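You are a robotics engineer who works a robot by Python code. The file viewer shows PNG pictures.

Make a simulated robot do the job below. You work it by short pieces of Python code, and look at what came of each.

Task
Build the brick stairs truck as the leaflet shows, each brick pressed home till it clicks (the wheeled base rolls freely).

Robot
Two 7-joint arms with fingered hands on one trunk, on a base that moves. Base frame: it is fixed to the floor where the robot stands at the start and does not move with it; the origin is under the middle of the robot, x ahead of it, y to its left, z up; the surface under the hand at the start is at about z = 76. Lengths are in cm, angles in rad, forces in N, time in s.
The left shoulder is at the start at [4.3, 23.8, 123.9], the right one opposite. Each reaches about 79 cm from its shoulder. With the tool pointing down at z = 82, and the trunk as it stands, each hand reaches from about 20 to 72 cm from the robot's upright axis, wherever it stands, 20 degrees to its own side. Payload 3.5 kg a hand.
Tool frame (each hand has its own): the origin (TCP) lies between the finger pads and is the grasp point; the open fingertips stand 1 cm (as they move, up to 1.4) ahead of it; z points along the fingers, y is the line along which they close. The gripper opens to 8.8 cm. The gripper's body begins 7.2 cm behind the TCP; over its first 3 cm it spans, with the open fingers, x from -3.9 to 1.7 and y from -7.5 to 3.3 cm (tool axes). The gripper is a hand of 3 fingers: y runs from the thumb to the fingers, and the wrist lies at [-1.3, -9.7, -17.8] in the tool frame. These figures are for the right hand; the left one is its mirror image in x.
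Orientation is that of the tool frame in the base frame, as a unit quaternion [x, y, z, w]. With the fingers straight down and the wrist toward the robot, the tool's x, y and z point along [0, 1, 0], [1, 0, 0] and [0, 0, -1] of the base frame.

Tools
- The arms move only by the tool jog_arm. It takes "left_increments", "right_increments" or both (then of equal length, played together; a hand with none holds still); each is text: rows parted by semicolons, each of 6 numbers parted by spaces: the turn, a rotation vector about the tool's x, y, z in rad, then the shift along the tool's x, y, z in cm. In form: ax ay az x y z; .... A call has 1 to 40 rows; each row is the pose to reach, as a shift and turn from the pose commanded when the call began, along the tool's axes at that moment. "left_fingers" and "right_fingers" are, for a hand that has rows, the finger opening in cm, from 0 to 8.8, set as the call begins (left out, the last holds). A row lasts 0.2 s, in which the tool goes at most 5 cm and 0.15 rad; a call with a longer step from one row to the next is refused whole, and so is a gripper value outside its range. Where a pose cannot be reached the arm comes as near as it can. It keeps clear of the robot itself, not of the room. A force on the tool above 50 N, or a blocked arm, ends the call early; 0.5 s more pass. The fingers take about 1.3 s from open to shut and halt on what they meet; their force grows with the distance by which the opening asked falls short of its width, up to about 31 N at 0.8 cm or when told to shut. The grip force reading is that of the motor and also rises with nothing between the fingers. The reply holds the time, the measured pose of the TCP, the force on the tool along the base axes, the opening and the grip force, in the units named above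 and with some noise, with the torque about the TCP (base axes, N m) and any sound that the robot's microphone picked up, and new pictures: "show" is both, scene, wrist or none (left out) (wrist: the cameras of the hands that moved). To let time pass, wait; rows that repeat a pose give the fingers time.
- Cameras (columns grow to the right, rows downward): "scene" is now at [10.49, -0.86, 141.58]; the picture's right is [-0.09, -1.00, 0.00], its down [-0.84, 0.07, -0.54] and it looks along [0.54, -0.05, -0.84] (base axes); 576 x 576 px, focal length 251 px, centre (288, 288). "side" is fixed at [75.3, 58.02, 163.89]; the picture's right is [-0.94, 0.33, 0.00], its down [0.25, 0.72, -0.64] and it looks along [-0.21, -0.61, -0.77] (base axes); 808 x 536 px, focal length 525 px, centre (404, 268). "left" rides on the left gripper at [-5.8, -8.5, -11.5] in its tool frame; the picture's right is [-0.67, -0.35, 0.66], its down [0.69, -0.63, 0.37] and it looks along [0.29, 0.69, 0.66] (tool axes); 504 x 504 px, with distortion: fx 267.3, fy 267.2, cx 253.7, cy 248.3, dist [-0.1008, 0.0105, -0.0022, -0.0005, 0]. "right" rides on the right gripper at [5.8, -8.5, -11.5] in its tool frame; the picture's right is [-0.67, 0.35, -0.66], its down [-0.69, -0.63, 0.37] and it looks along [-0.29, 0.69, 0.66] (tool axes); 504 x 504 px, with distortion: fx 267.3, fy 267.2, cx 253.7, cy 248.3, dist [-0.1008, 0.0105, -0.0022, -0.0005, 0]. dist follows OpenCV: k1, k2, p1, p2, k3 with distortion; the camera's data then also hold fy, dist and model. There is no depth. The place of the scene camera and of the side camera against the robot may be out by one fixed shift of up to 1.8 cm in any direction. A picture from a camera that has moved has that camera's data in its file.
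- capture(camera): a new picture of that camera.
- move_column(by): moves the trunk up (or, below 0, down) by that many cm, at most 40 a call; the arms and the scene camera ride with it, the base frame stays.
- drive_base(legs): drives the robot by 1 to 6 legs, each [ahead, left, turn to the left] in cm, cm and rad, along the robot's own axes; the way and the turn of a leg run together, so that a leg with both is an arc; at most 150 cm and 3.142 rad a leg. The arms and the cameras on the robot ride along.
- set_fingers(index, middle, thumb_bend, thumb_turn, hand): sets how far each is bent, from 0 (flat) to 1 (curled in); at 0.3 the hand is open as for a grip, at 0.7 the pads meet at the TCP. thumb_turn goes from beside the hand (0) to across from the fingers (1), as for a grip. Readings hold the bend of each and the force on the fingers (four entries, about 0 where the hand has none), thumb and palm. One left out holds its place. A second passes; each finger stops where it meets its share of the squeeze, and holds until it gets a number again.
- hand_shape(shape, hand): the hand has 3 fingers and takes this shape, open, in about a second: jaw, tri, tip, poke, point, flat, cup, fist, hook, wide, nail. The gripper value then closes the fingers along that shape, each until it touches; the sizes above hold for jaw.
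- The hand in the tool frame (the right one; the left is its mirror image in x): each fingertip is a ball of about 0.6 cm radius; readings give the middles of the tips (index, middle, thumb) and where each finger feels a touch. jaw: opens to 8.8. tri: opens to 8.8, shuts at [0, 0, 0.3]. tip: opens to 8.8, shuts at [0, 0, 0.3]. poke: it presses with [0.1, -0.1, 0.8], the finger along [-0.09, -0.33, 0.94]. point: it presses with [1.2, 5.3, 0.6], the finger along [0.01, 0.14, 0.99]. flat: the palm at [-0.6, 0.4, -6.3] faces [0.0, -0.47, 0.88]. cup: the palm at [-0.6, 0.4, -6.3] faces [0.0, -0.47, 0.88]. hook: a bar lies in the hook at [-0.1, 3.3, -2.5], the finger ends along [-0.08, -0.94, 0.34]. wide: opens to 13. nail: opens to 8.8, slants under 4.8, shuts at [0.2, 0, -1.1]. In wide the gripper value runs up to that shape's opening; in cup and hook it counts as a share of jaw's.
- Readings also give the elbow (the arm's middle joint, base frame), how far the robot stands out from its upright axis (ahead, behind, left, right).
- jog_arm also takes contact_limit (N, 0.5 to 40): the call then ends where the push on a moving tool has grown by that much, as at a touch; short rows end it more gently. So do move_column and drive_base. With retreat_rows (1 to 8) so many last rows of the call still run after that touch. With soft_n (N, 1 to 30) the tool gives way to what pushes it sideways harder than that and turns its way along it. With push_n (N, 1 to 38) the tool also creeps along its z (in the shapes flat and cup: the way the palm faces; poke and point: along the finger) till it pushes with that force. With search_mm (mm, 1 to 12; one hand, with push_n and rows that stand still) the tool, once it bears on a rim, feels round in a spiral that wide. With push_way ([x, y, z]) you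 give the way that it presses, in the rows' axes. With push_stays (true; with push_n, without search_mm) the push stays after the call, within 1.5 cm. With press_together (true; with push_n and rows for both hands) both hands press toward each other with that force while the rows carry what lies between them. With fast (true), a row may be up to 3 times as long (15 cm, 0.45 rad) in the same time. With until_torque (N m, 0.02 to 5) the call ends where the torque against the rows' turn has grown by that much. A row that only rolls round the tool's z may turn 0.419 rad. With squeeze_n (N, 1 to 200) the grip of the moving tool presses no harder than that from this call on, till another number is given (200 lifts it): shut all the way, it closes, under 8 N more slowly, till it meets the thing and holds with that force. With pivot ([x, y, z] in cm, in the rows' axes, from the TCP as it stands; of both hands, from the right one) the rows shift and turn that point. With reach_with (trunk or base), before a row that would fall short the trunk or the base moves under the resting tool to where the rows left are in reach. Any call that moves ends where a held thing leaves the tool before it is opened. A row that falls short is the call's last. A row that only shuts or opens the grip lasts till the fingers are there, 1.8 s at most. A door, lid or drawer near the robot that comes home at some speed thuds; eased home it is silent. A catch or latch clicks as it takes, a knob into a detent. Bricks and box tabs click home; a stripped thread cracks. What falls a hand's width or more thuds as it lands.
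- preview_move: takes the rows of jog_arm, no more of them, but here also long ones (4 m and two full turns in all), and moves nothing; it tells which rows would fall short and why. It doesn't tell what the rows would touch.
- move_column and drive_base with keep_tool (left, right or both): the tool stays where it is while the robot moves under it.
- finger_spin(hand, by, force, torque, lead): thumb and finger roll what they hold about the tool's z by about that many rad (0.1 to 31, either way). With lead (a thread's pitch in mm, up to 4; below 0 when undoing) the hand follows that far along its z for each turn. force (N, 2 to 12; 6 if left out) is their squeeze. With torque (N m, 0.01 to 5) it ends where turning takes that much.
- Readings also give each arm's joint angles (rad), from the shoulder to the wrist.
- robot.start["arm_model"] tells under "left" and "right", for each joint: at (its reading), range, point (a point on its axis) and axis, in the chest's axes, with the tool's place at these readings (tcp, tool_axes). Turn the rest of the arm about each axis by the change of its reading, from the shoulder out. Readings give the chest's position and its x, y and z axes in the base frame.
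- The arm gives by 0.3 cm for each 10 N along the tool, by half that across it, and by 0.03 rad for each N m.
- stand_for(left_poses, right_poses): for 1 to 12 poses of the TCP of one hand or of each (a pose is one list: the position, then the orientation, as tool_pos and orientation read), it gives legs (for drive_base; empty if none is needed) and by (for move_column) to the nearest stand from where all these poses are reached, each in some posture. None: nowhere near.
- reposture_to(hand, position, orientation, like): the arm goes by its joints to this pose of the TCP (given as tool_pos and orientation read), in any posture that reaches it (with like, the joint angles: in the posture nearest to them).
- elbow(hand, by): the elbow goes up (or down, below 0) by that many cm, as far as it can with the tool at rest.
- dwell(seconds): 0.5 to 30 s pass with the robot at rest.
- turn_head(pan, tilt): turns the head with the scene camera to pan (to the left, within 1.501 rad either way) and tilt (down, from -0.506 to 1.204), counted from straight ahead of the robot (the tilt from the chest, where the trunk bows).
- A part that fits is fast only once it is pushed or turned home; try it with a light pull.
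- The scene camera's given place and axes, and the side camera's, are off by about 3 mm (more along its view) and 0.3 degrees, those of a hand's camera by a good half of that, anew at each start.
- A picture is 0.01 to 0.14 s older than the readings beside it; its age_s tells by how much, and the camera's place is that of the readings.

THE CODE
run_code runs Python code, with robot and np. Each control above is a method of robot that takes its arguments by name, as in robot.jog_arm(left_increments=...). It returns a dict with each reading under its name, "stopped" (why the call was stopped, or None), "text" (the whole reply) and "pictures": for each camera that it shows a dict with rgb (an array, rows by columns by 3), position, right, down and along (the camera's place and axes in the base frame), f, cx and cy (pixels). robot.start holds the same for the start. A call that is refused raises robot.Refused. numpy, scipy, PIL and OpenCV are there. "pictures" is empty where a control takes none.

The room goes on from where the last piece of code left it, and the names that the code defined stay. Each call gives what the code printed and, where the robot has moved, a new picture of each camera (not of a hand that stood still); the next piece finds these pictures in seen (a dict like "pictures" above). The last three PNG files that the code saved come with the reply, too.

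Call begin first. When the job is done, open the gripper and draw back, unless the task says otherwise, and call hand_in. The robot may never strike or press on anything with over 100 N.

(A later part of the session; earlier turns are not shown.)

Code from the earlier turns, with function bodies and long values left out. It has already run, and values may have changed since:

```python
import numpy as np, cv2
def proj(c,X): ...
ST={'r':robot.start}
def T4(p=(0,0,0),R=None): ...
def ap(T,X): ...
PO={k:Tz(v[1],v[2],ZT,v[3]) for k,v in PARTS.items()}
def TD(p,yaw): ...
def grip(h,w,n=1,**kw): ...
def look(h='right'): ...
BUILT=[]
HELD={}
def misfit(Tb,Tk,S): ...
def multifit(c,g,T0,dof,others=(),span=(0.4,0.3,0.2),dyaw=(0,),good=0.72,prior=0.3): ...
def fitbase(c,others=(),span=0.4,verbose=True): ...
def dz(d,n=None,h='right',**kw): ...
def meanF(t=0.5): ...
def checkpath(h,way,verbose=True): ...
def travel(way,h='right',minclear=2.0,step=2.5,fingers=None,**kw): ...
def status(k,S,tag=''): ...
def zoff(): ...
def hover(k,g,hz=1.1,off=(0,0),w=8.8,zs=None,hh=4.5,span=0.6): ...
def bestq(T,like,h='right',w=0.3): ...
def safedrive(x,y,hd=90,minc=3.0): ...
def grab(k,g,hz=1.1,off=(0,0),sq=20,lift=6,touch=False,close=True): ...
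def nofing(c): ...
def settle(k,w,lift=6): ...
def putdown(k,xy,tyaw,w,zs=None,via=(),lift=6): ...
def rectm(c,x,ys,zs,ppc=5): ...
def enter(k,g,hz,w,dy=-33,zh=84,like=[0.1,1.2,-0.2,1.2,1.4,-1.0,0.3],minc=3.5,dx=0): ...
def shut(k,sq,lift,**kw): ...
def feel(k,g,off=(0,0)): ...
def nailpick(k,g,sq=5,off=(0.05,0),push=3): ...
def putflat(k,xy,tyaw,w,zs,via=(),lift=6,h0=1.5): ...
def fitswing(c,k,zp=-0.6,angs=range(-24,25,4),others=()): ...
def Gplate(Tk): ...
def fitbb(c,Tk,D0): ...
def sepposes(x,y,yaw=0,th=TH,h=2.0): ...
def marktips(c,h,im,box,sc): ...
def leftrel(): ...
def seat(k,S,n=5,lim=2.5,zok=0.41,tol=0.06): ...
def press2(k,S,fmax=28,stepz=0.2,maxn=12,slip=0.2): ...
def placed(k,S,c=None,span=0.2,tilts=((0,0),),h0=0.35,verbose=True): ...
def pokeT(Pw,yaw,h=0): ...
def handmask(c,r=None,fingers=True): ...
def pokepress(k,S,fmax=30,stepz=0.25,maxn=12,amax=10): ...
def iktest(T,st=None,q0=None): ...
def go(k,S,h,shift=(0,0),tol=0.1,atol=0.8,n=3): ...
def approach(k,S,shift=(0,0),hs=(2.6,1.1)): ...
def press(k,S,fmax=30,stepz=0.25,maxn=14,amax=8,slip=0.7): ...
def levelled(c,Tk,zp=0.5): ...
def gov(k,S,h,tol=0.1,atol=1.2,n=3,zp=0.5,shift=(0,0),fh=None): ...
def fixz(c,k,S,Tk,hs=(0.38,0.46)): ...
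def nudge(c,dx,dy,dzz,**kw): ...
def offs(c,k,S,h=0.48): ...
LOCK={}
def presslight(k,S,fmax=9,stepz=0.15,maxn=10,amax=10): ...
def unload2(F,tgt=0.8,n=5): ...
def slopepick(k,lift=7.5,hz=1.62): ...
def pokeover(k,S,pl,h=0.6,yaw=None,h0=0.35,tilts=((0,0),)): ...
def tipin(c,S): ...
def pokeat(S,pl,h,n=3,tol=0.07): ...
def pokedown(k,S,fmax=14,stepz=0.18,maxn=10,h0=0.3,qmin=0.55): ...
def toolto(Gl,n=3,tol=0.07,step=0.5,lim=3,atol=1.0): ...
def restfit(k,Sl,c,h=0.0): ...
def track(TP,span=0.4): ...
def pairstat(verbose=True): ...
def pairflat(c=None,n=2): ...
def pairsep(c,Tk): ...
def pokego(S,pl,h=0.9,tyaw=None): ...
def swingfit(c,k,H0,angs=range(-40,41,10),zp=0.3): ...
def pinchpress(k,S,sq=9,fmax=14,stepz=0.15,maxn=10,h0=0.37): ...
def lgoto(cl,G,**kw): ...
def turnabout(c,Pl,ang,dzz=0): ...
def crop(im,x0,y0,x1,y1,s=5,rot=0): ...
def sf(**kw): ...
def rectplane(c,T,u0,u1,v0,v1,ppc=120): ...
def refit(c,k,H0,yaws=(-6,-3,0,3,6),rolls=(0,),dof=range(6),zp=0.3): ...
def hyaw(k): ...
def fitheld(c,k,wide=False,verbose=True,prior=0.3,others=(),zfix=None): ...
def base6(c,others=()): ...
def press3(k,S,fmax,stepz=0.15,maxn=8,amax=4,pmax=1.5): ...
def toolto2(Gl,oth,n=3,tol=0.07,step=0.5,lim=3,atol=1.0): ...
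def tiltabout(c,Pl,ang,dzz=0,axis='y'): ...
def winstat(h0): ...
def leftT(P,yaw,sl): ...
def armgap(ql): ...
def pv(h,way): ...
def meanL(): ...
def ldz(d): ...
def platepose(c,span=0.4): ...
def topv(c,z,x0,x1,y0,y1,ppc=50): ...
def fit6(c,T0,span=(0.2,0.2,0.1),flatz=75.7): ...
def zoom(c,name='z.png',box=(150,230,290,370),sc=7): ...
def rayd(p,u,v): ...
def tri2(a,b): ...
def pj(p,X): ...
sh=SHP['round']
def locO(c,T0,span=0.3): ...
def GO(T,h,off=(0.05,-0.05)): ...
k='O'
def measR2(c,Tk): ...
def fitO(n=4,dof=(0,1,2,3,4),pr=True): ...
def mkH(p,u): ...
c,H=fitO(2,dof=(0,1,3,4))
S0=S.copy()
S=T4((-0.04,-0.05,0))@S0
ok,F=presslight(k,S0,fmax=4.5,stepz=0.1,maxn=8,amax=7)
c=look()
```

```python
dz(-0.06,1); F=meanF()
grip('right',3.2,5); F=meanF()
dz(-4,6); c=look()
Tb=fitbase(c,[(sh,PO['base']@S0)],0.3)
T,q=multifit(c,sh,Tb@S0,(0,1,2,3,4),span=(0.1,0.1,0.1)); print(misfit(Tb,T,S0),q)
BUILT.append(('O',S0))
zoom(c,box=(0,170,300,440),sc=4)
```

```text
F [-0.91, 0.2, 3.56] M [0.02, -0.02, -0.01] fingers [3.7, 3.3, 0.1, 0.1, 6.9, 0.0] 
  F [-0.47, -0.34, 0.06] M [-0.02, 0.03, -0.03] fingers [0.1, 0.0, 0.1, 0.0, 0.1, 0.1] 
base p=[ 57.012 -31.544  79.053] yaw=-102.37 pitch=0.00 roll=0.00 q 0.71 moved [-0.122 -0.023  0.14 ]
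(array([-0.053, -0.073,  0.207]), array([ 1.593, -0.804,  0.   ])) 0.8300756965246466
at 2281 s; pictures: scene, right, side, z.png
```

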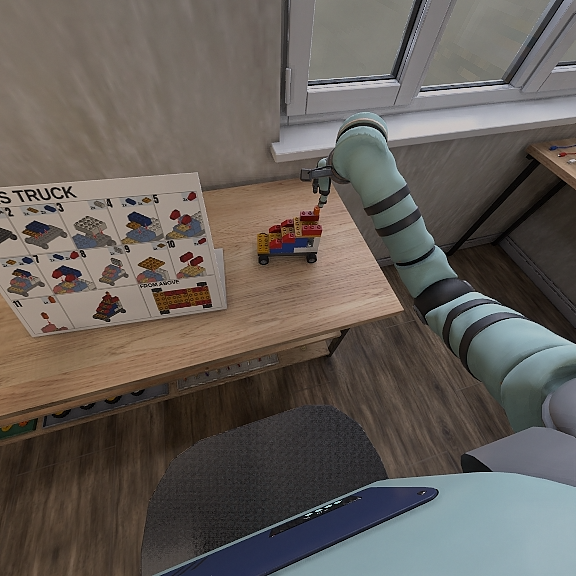

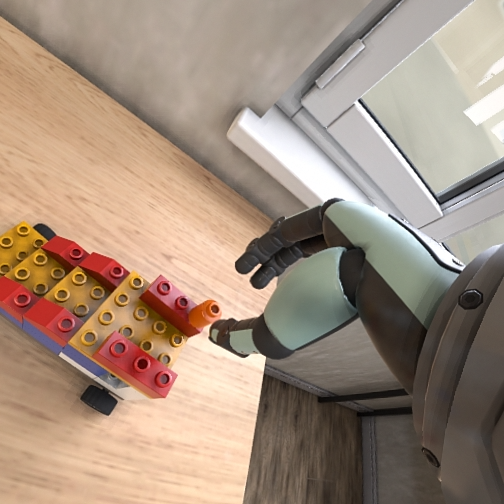

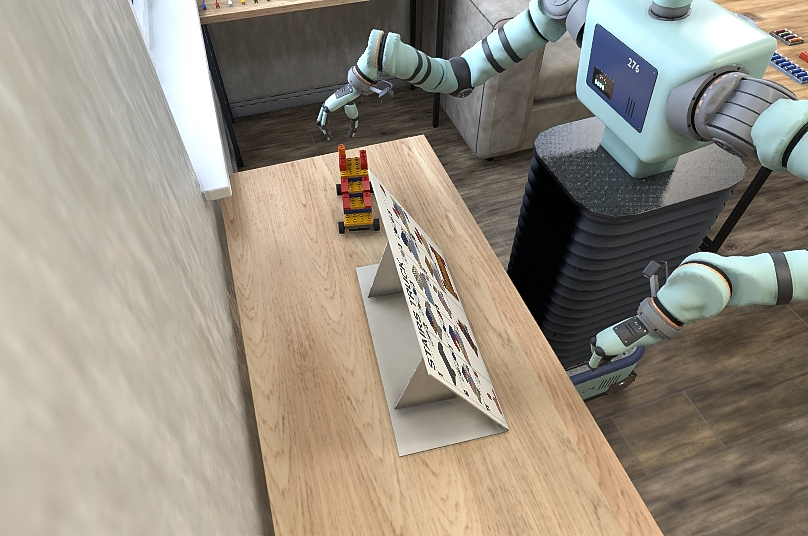

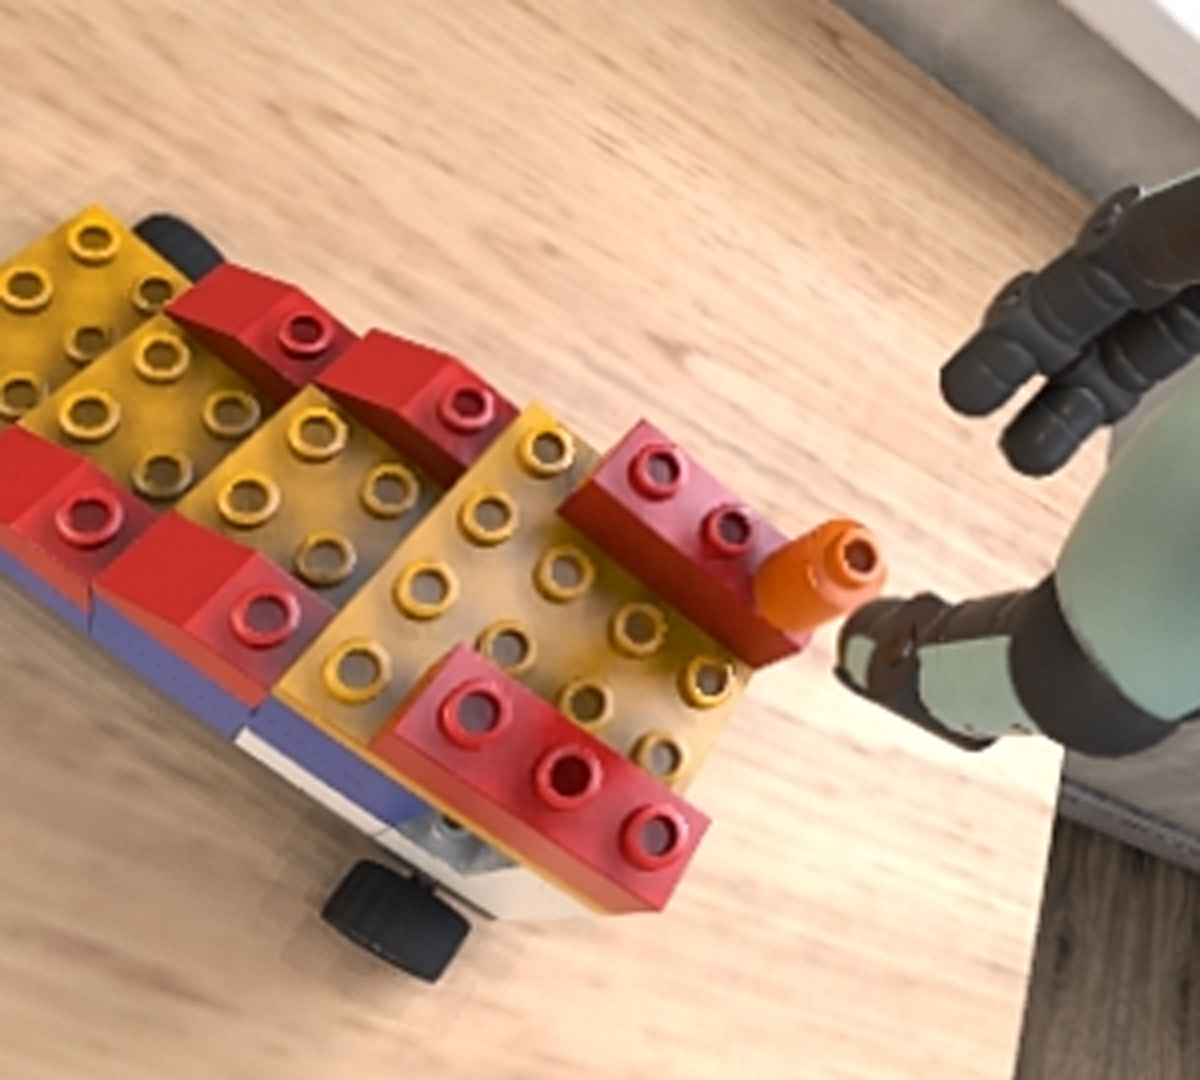

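```python
way=[TD((54,-45,95),5),TD((46,-44,88),15),TD((45,-41,79.5),25)]
print(checkpath('right',way))
r=travel(way,contact_limit=6); print(r['stopped'])
def truckzoom(c,name,pad=12,W=1300):
    P=ap(PO['base'],np.array([[a,b,z] for a in(-8.5,8.5) for b in(-4.5,4.5) for z in(-3,11)])); uv=proj(c,P); uv=uv[0] if isinstance(uv,tuple) else uv
    x0,y0=np.clip(uv.min(0)-pad,0,503).astype(int); x1,y1=np.clip(uv.max(0)+pad,0,503).astype(int)
    ims=[c['rgb'].astype(np.float32)]+[robot.capture(camera='right')['pictures']['right']['rgb'].astype(np.float32) for i in range(3)]
    im=np.mean(ims,0).astype(np.uint8)[y0:y1,x0:x1]; sc=W/max(im.shape[:2])
    cv2.imwrite(name,cv2.cvtColor(cv2.resize(im,None,fx=sc,fy=sc,interpolation=cv2.INTER_CUBIC),cv2.COLOR_RGB2BGR))
c=look(); truckzoom(c,'n.png')
```

```text
path: leaflet 24.7 wall 30.0 table 12.0 ikerr 0.00 q [ 0.22  0.48  0.01  1.94  1.11 -1.6   0.3 ]
[np.float64(24.690268202256046), np.float64(29.997671400590534), np.float64(12.040860865707003), np.float64(7.440421810800896e-05)]
path: leaflet 24.7 wall 30.0 table 12.0 ikerr 0.00 q [ 0.22  0.48  0.01  1.94  1.11 -1.6   0.3 ]
travel -> [44.98, -41.0, 79.57] F [0.2, 0.7, 0.0] q [ 0.22  0.53 -0.03  1.95  1.13 -1.57  0.34] clear [24.7, 16.0, 39.3, 12.3] 
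None
at 2292 s; pictures: scene, right, side, n.png
```

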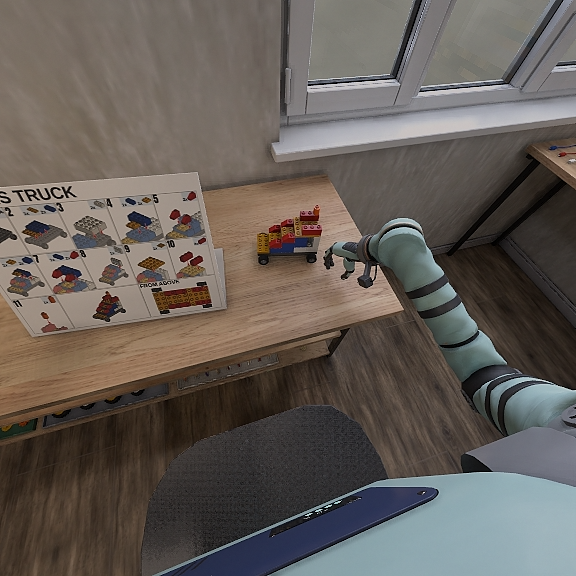

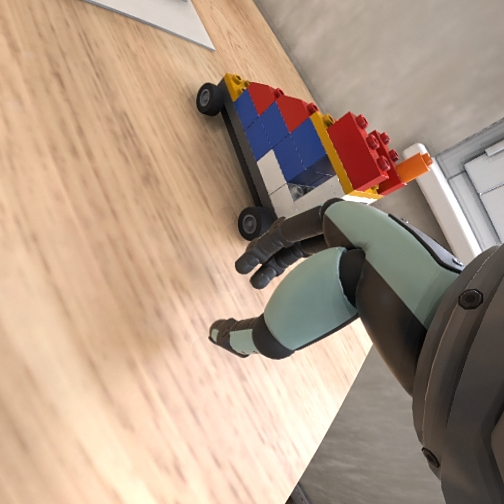

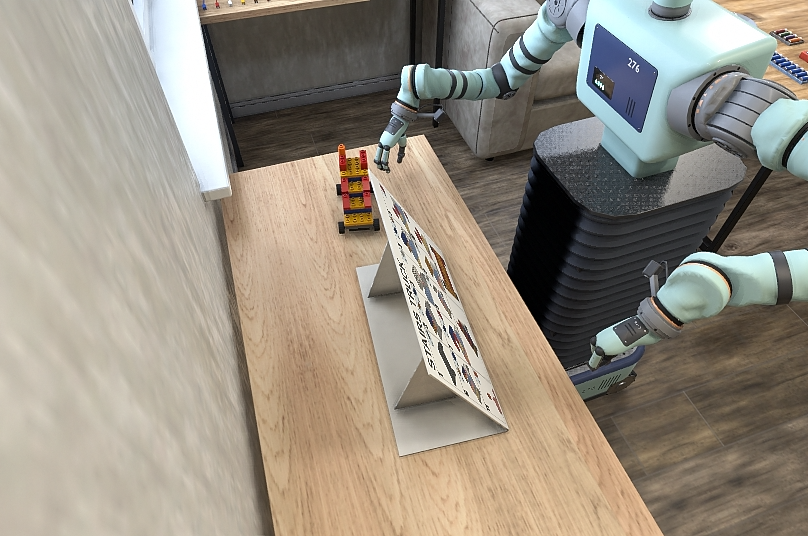

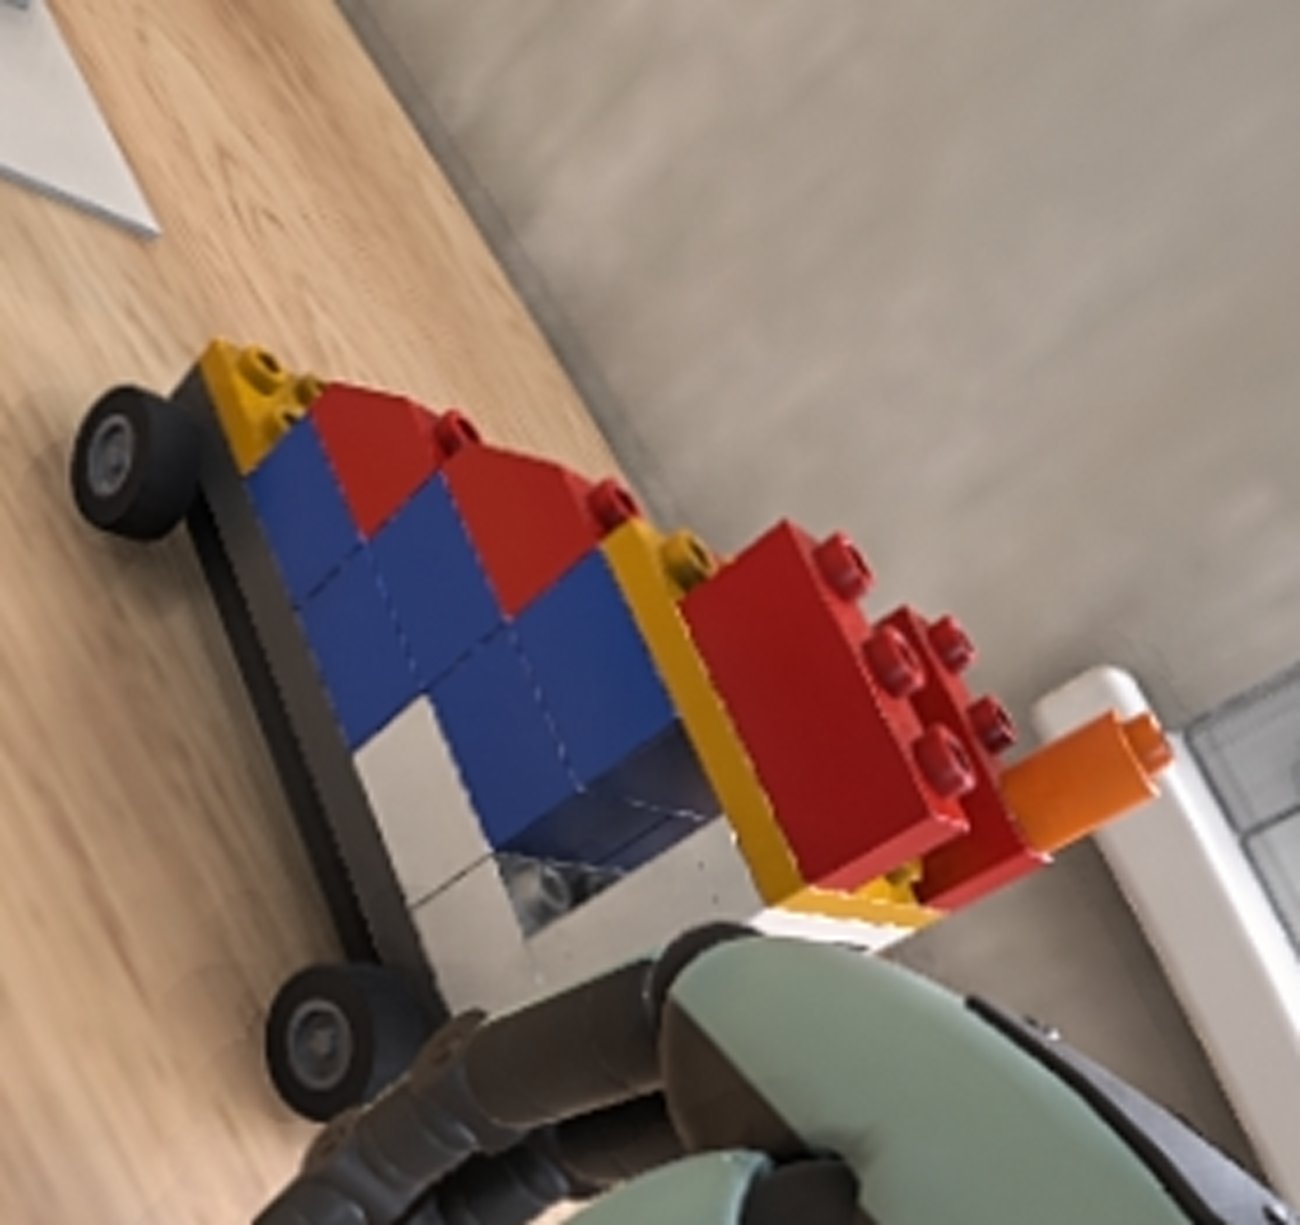

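```python
for way in ([TD((46,-49,82),35),TD((55,-53,82),65),TD((62,-51,80),90)],[TD((46,-49,82),35),TD((55,-53,82),65),TD((62,-51,80),90),TD((66,-48,81),110)]):
    print(checkpath('right',way))
way=[TD((46,-49,82),35),TD((55,-53,82),65),TD((62,-51,80),88)]
res=checkpath('right',way)
if res[3]<0.3:
    r=travel(way,contact_limit=6); print(r['stopped']); c=look(); truckzoom(c,'n.png')
```

```text
path: leaflet 28.3 wall 25.5 table 13.3 ikerr 4.02 q [ 1.2   0.62 -0.12  0.19  1.7  -1.76 -1.43]
[np.float64(28.303786681925427), np.float64(25.542731766563694), np.float64(13.327981784411264), np.float64(4.0159783229449335)]
path: leaflet 28.3 wall 23.2 table 13.3 ikerr 7.57 q [ 1.28  0.56 -0.29  0.19  1.76 -1.8  -1.62]
[np.float64(28.303786681925427), np.float64(23.224720460238405), np.float64(13.327981784411264), np.float64(7.5739077267799715)]
path: leaflet 28.3 wall 25.6 table 13.3 ikerr 3.82 q [ 1.2   0.62 -0.11  0.19  1.69 -1.74 -1.41]
at 2292 s; pictures: none, as the robot has not moved
```

```python
way=[TD((46,-48,82),35),TD((53,-51,82),55),TD((56,-49.5,80),68)]
res=checkpath('right',way)
if res[3]<0.3:
    r=travel(way,contact_limit=6); print(r['stopped']); c=look(); truckzoom(c,'n.png')
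```

```text
path: leaflet 30.9 wall 30.0 table 12.5 ikerr 0.00 q [ 0.81  0.67 -0.05  0.87  1.79 -1.77 -0.81]
path: leaflet 30.9 wall 30.0 table 12.5 ikerr 0.00 q [ 0.81  0.67 -0.05  0.87  1.79 -1.77 -0.81]
travel -> [56.11, -49.36, 80.06] F [-0.2, 0.5, -0.4] q [ 0.79  0.66 -0.02  0.91  1.77 -1.79 -0.78] clear [31.8, 16.0, 29.9, 12.8] 
None
at 2301 s; pictures: scene, right, side, n.png
```

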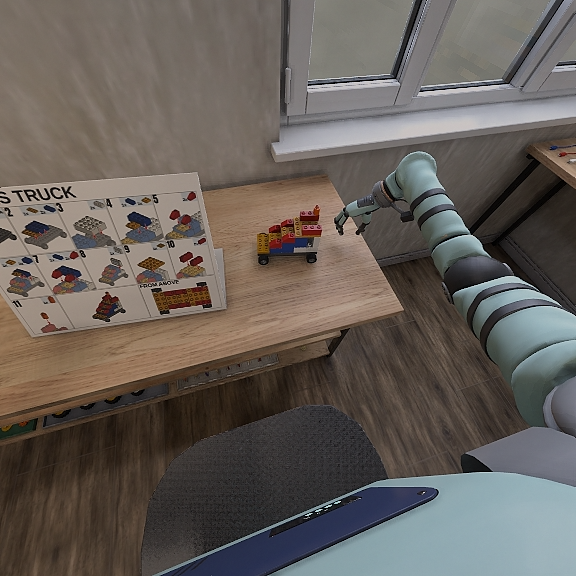

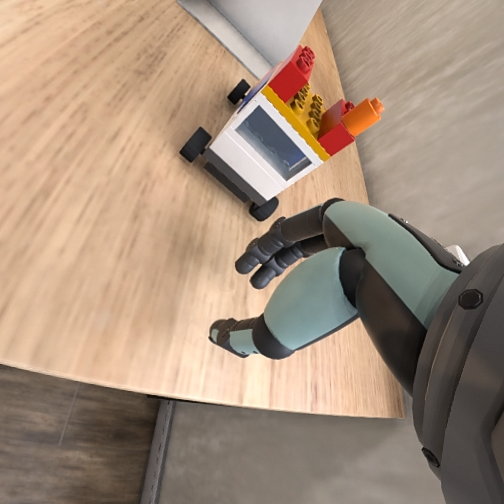

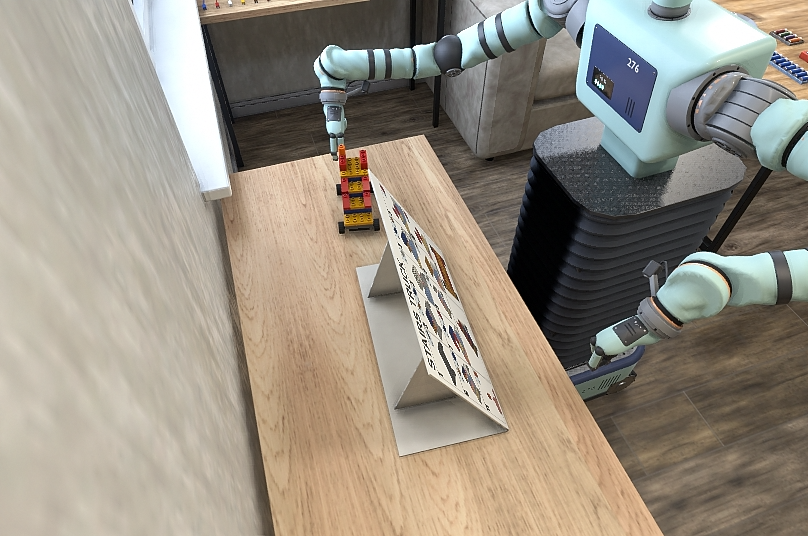

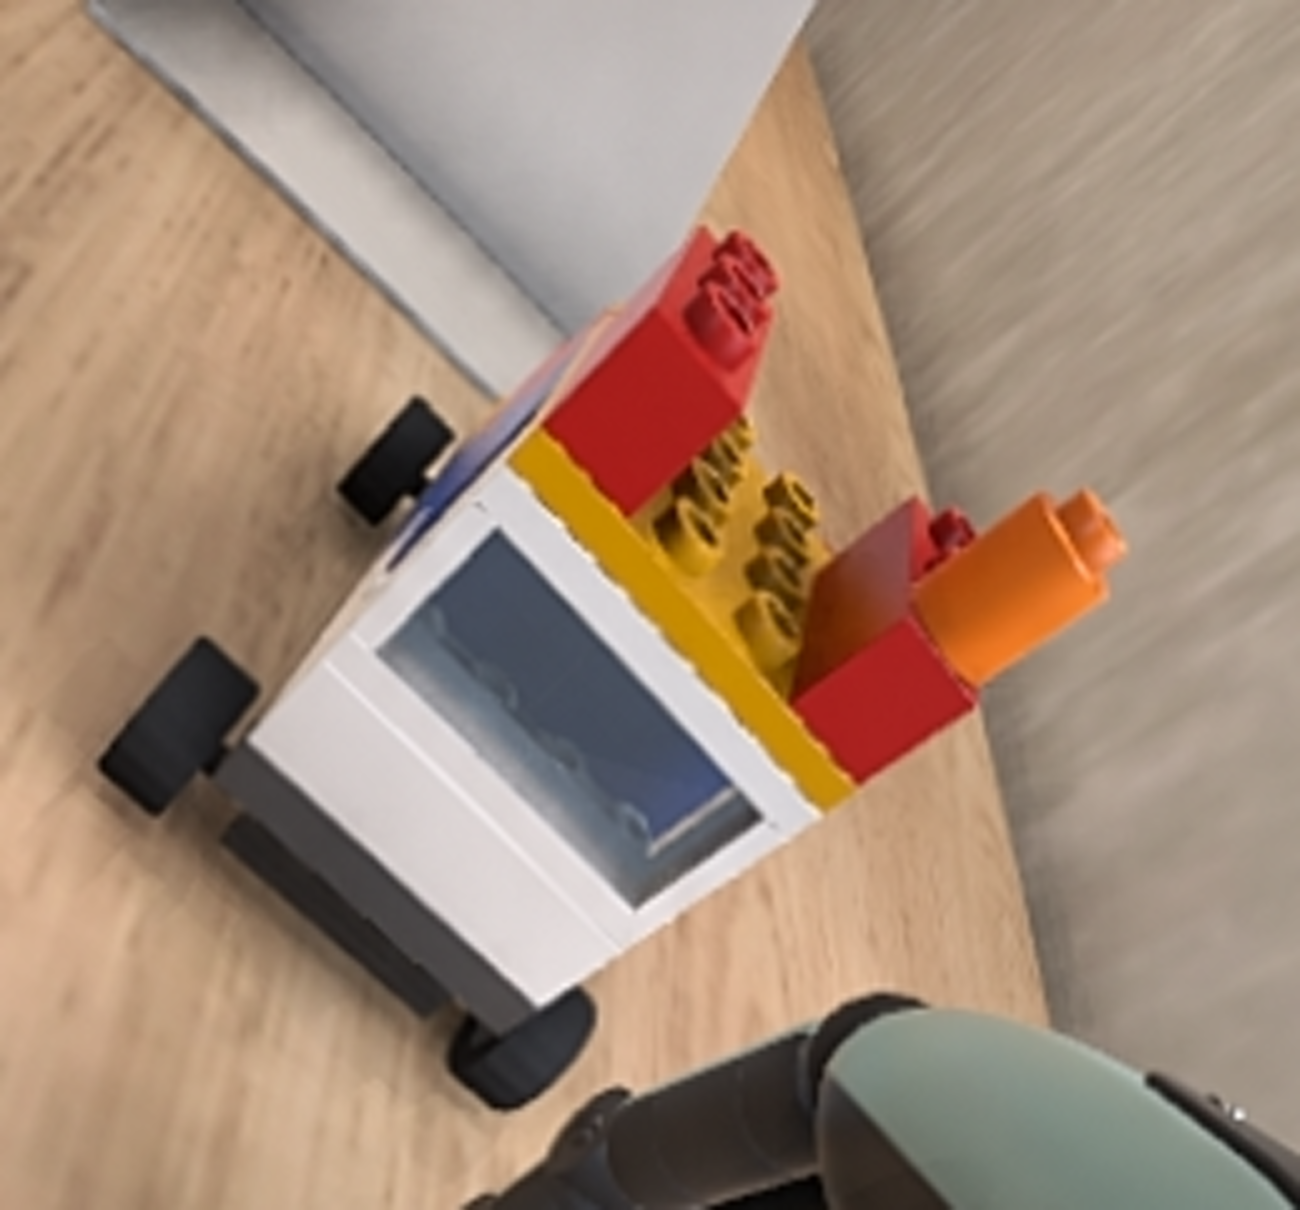

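```python
r=travel([TD((52,-51,85),55),TD((44,-48,88),25),TD((38,-45,88),5)],contact_limit=6); print(r['stopped'])
robot.hand_shape(shape='jaw',hand='right'); robot.hand_shape(shape='jaw',hand='left')
grip('right',8.8,3); grip('left',8.8,3)
r=robot.dwell(seconds=3); print(r['right_width'],r['left_width'],r['right_tool_pos'],r['left_tool_pos'])
r=robot.turn_head(pan=-0.1,tilt=0.75)
ims=[robot.capture(camera='scene')['pictures']['scene']['rgb'].astype(np.float32) for i in range(4)]
im=np.mean(ims,0).astype(np.uint8)
cv2.imwrite('f.png',cv2.cvtColor(cv2.resize(im[190:400,40:420],None,fx=4,fy=4,interpolation=cv2.INTER_CUBIC),cv2.COLOR_RGB2BGR))
cv2.imwrite('leaf2.png',cv2.imread('leaf.png'))
print([(b[0]) for b in BUILT],len(BUILT))
```

```text
path: leaflet 30.9 wall 33.5 table 17.5 ikerr 0.00 q [ 0.06  0.9   0.03  2.36  1.21 -1.71  1.04]
travel -> [37.95, -44.87, 88.12] F [0.8, 0.0, 0.6] q [ 0.06  0.78  0.08  2.37  1.22 -1.81  1.  ] clear [30.8, 16.0, 46.1, 20.7] 
None
8.1 8.12 [37.96, -44.83, 88.1] [32.72, 28.04, 88.12]
['B4', 'B3', 'YP24', 'W1', 'W2', 'YPa', 'B2', 'S3', 'S1', 'YPb', 'BB2', 'BB1', 'S2', 'S4', 'B1', 'WIN', 'YP44', 'R2', 'R1', 'O'] 20
at 2320 s; pictures: scene, right, left, side, f.png, leaf2.png
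```

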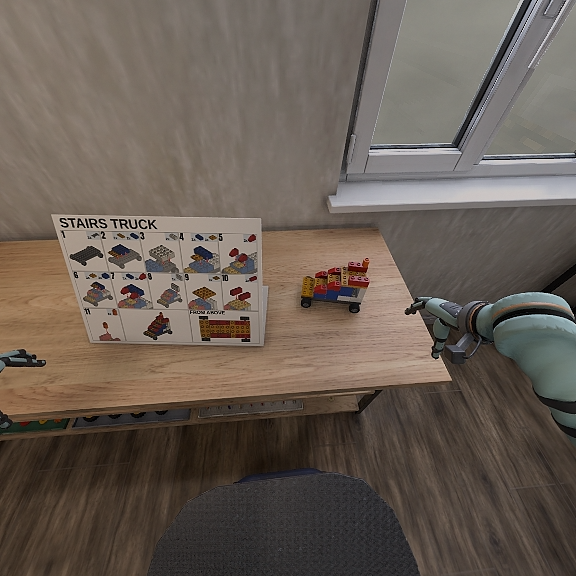

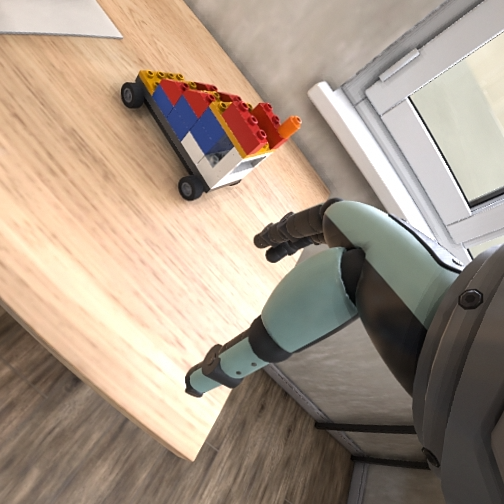

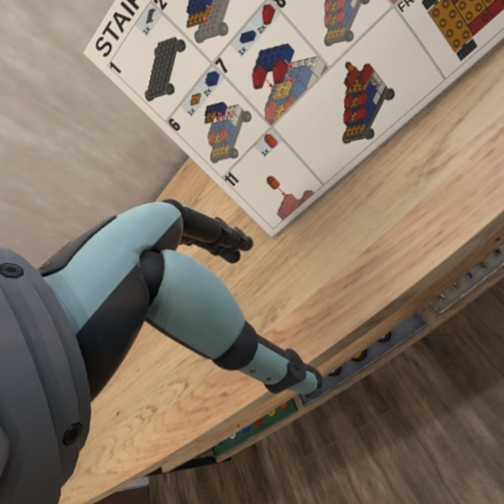

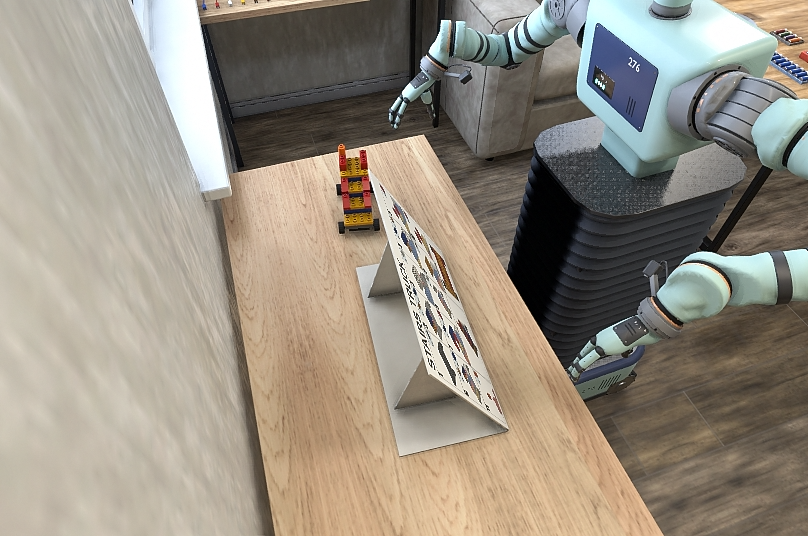

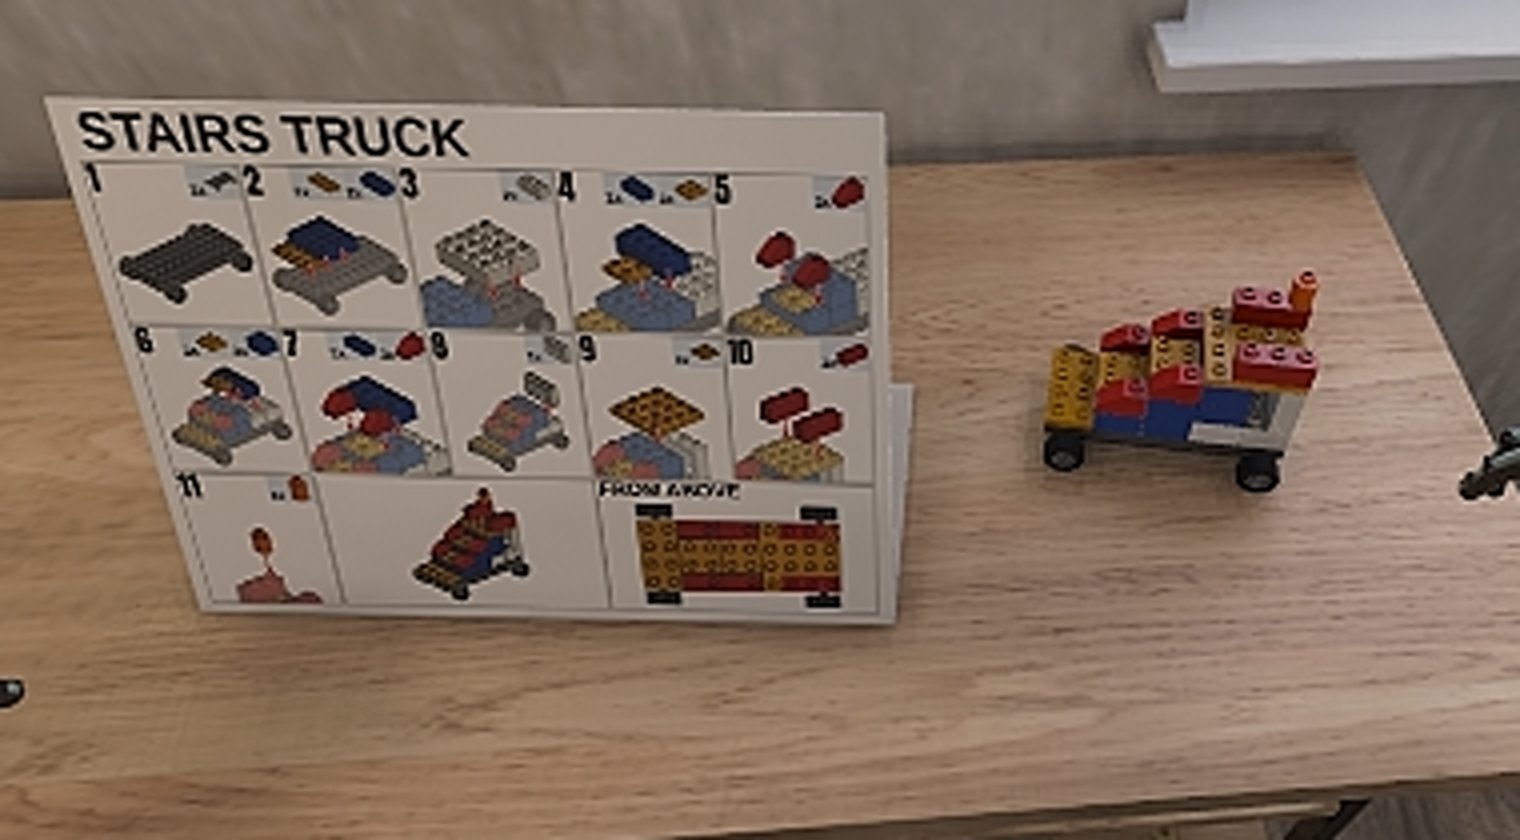

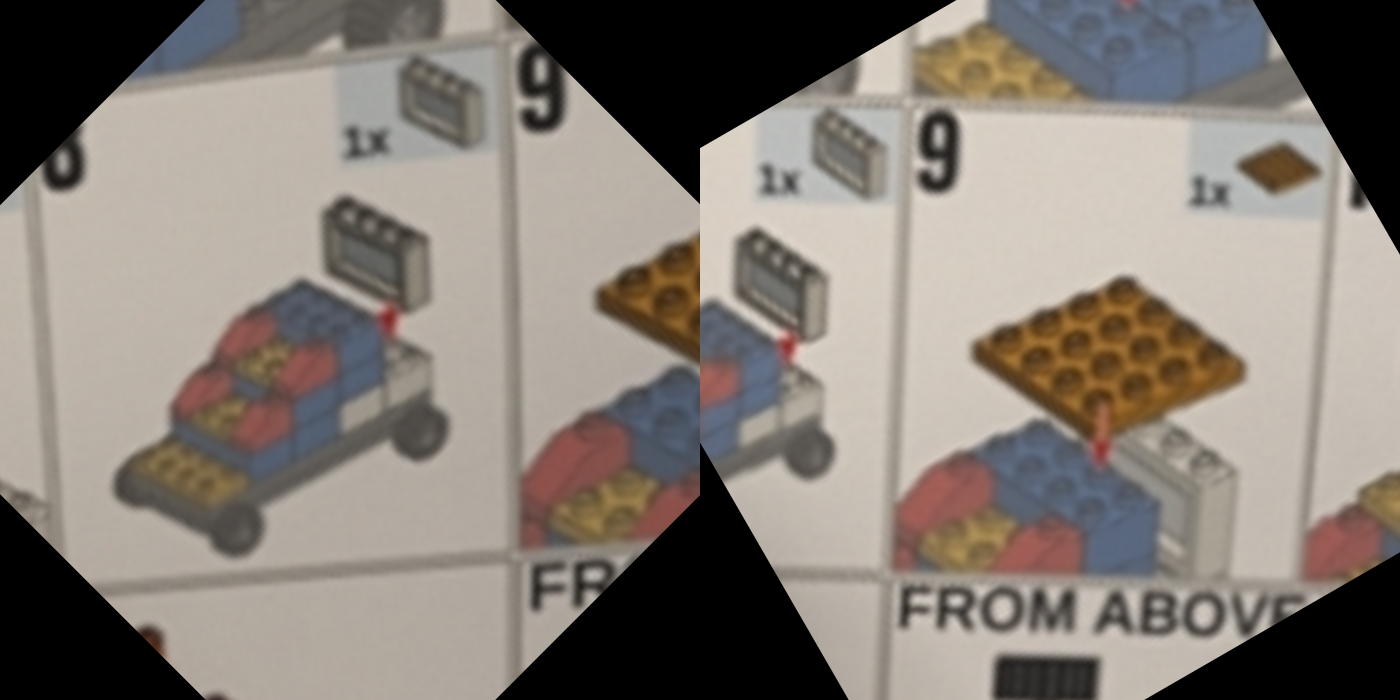

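Request:
hand_in()

```text
Handed in.
```

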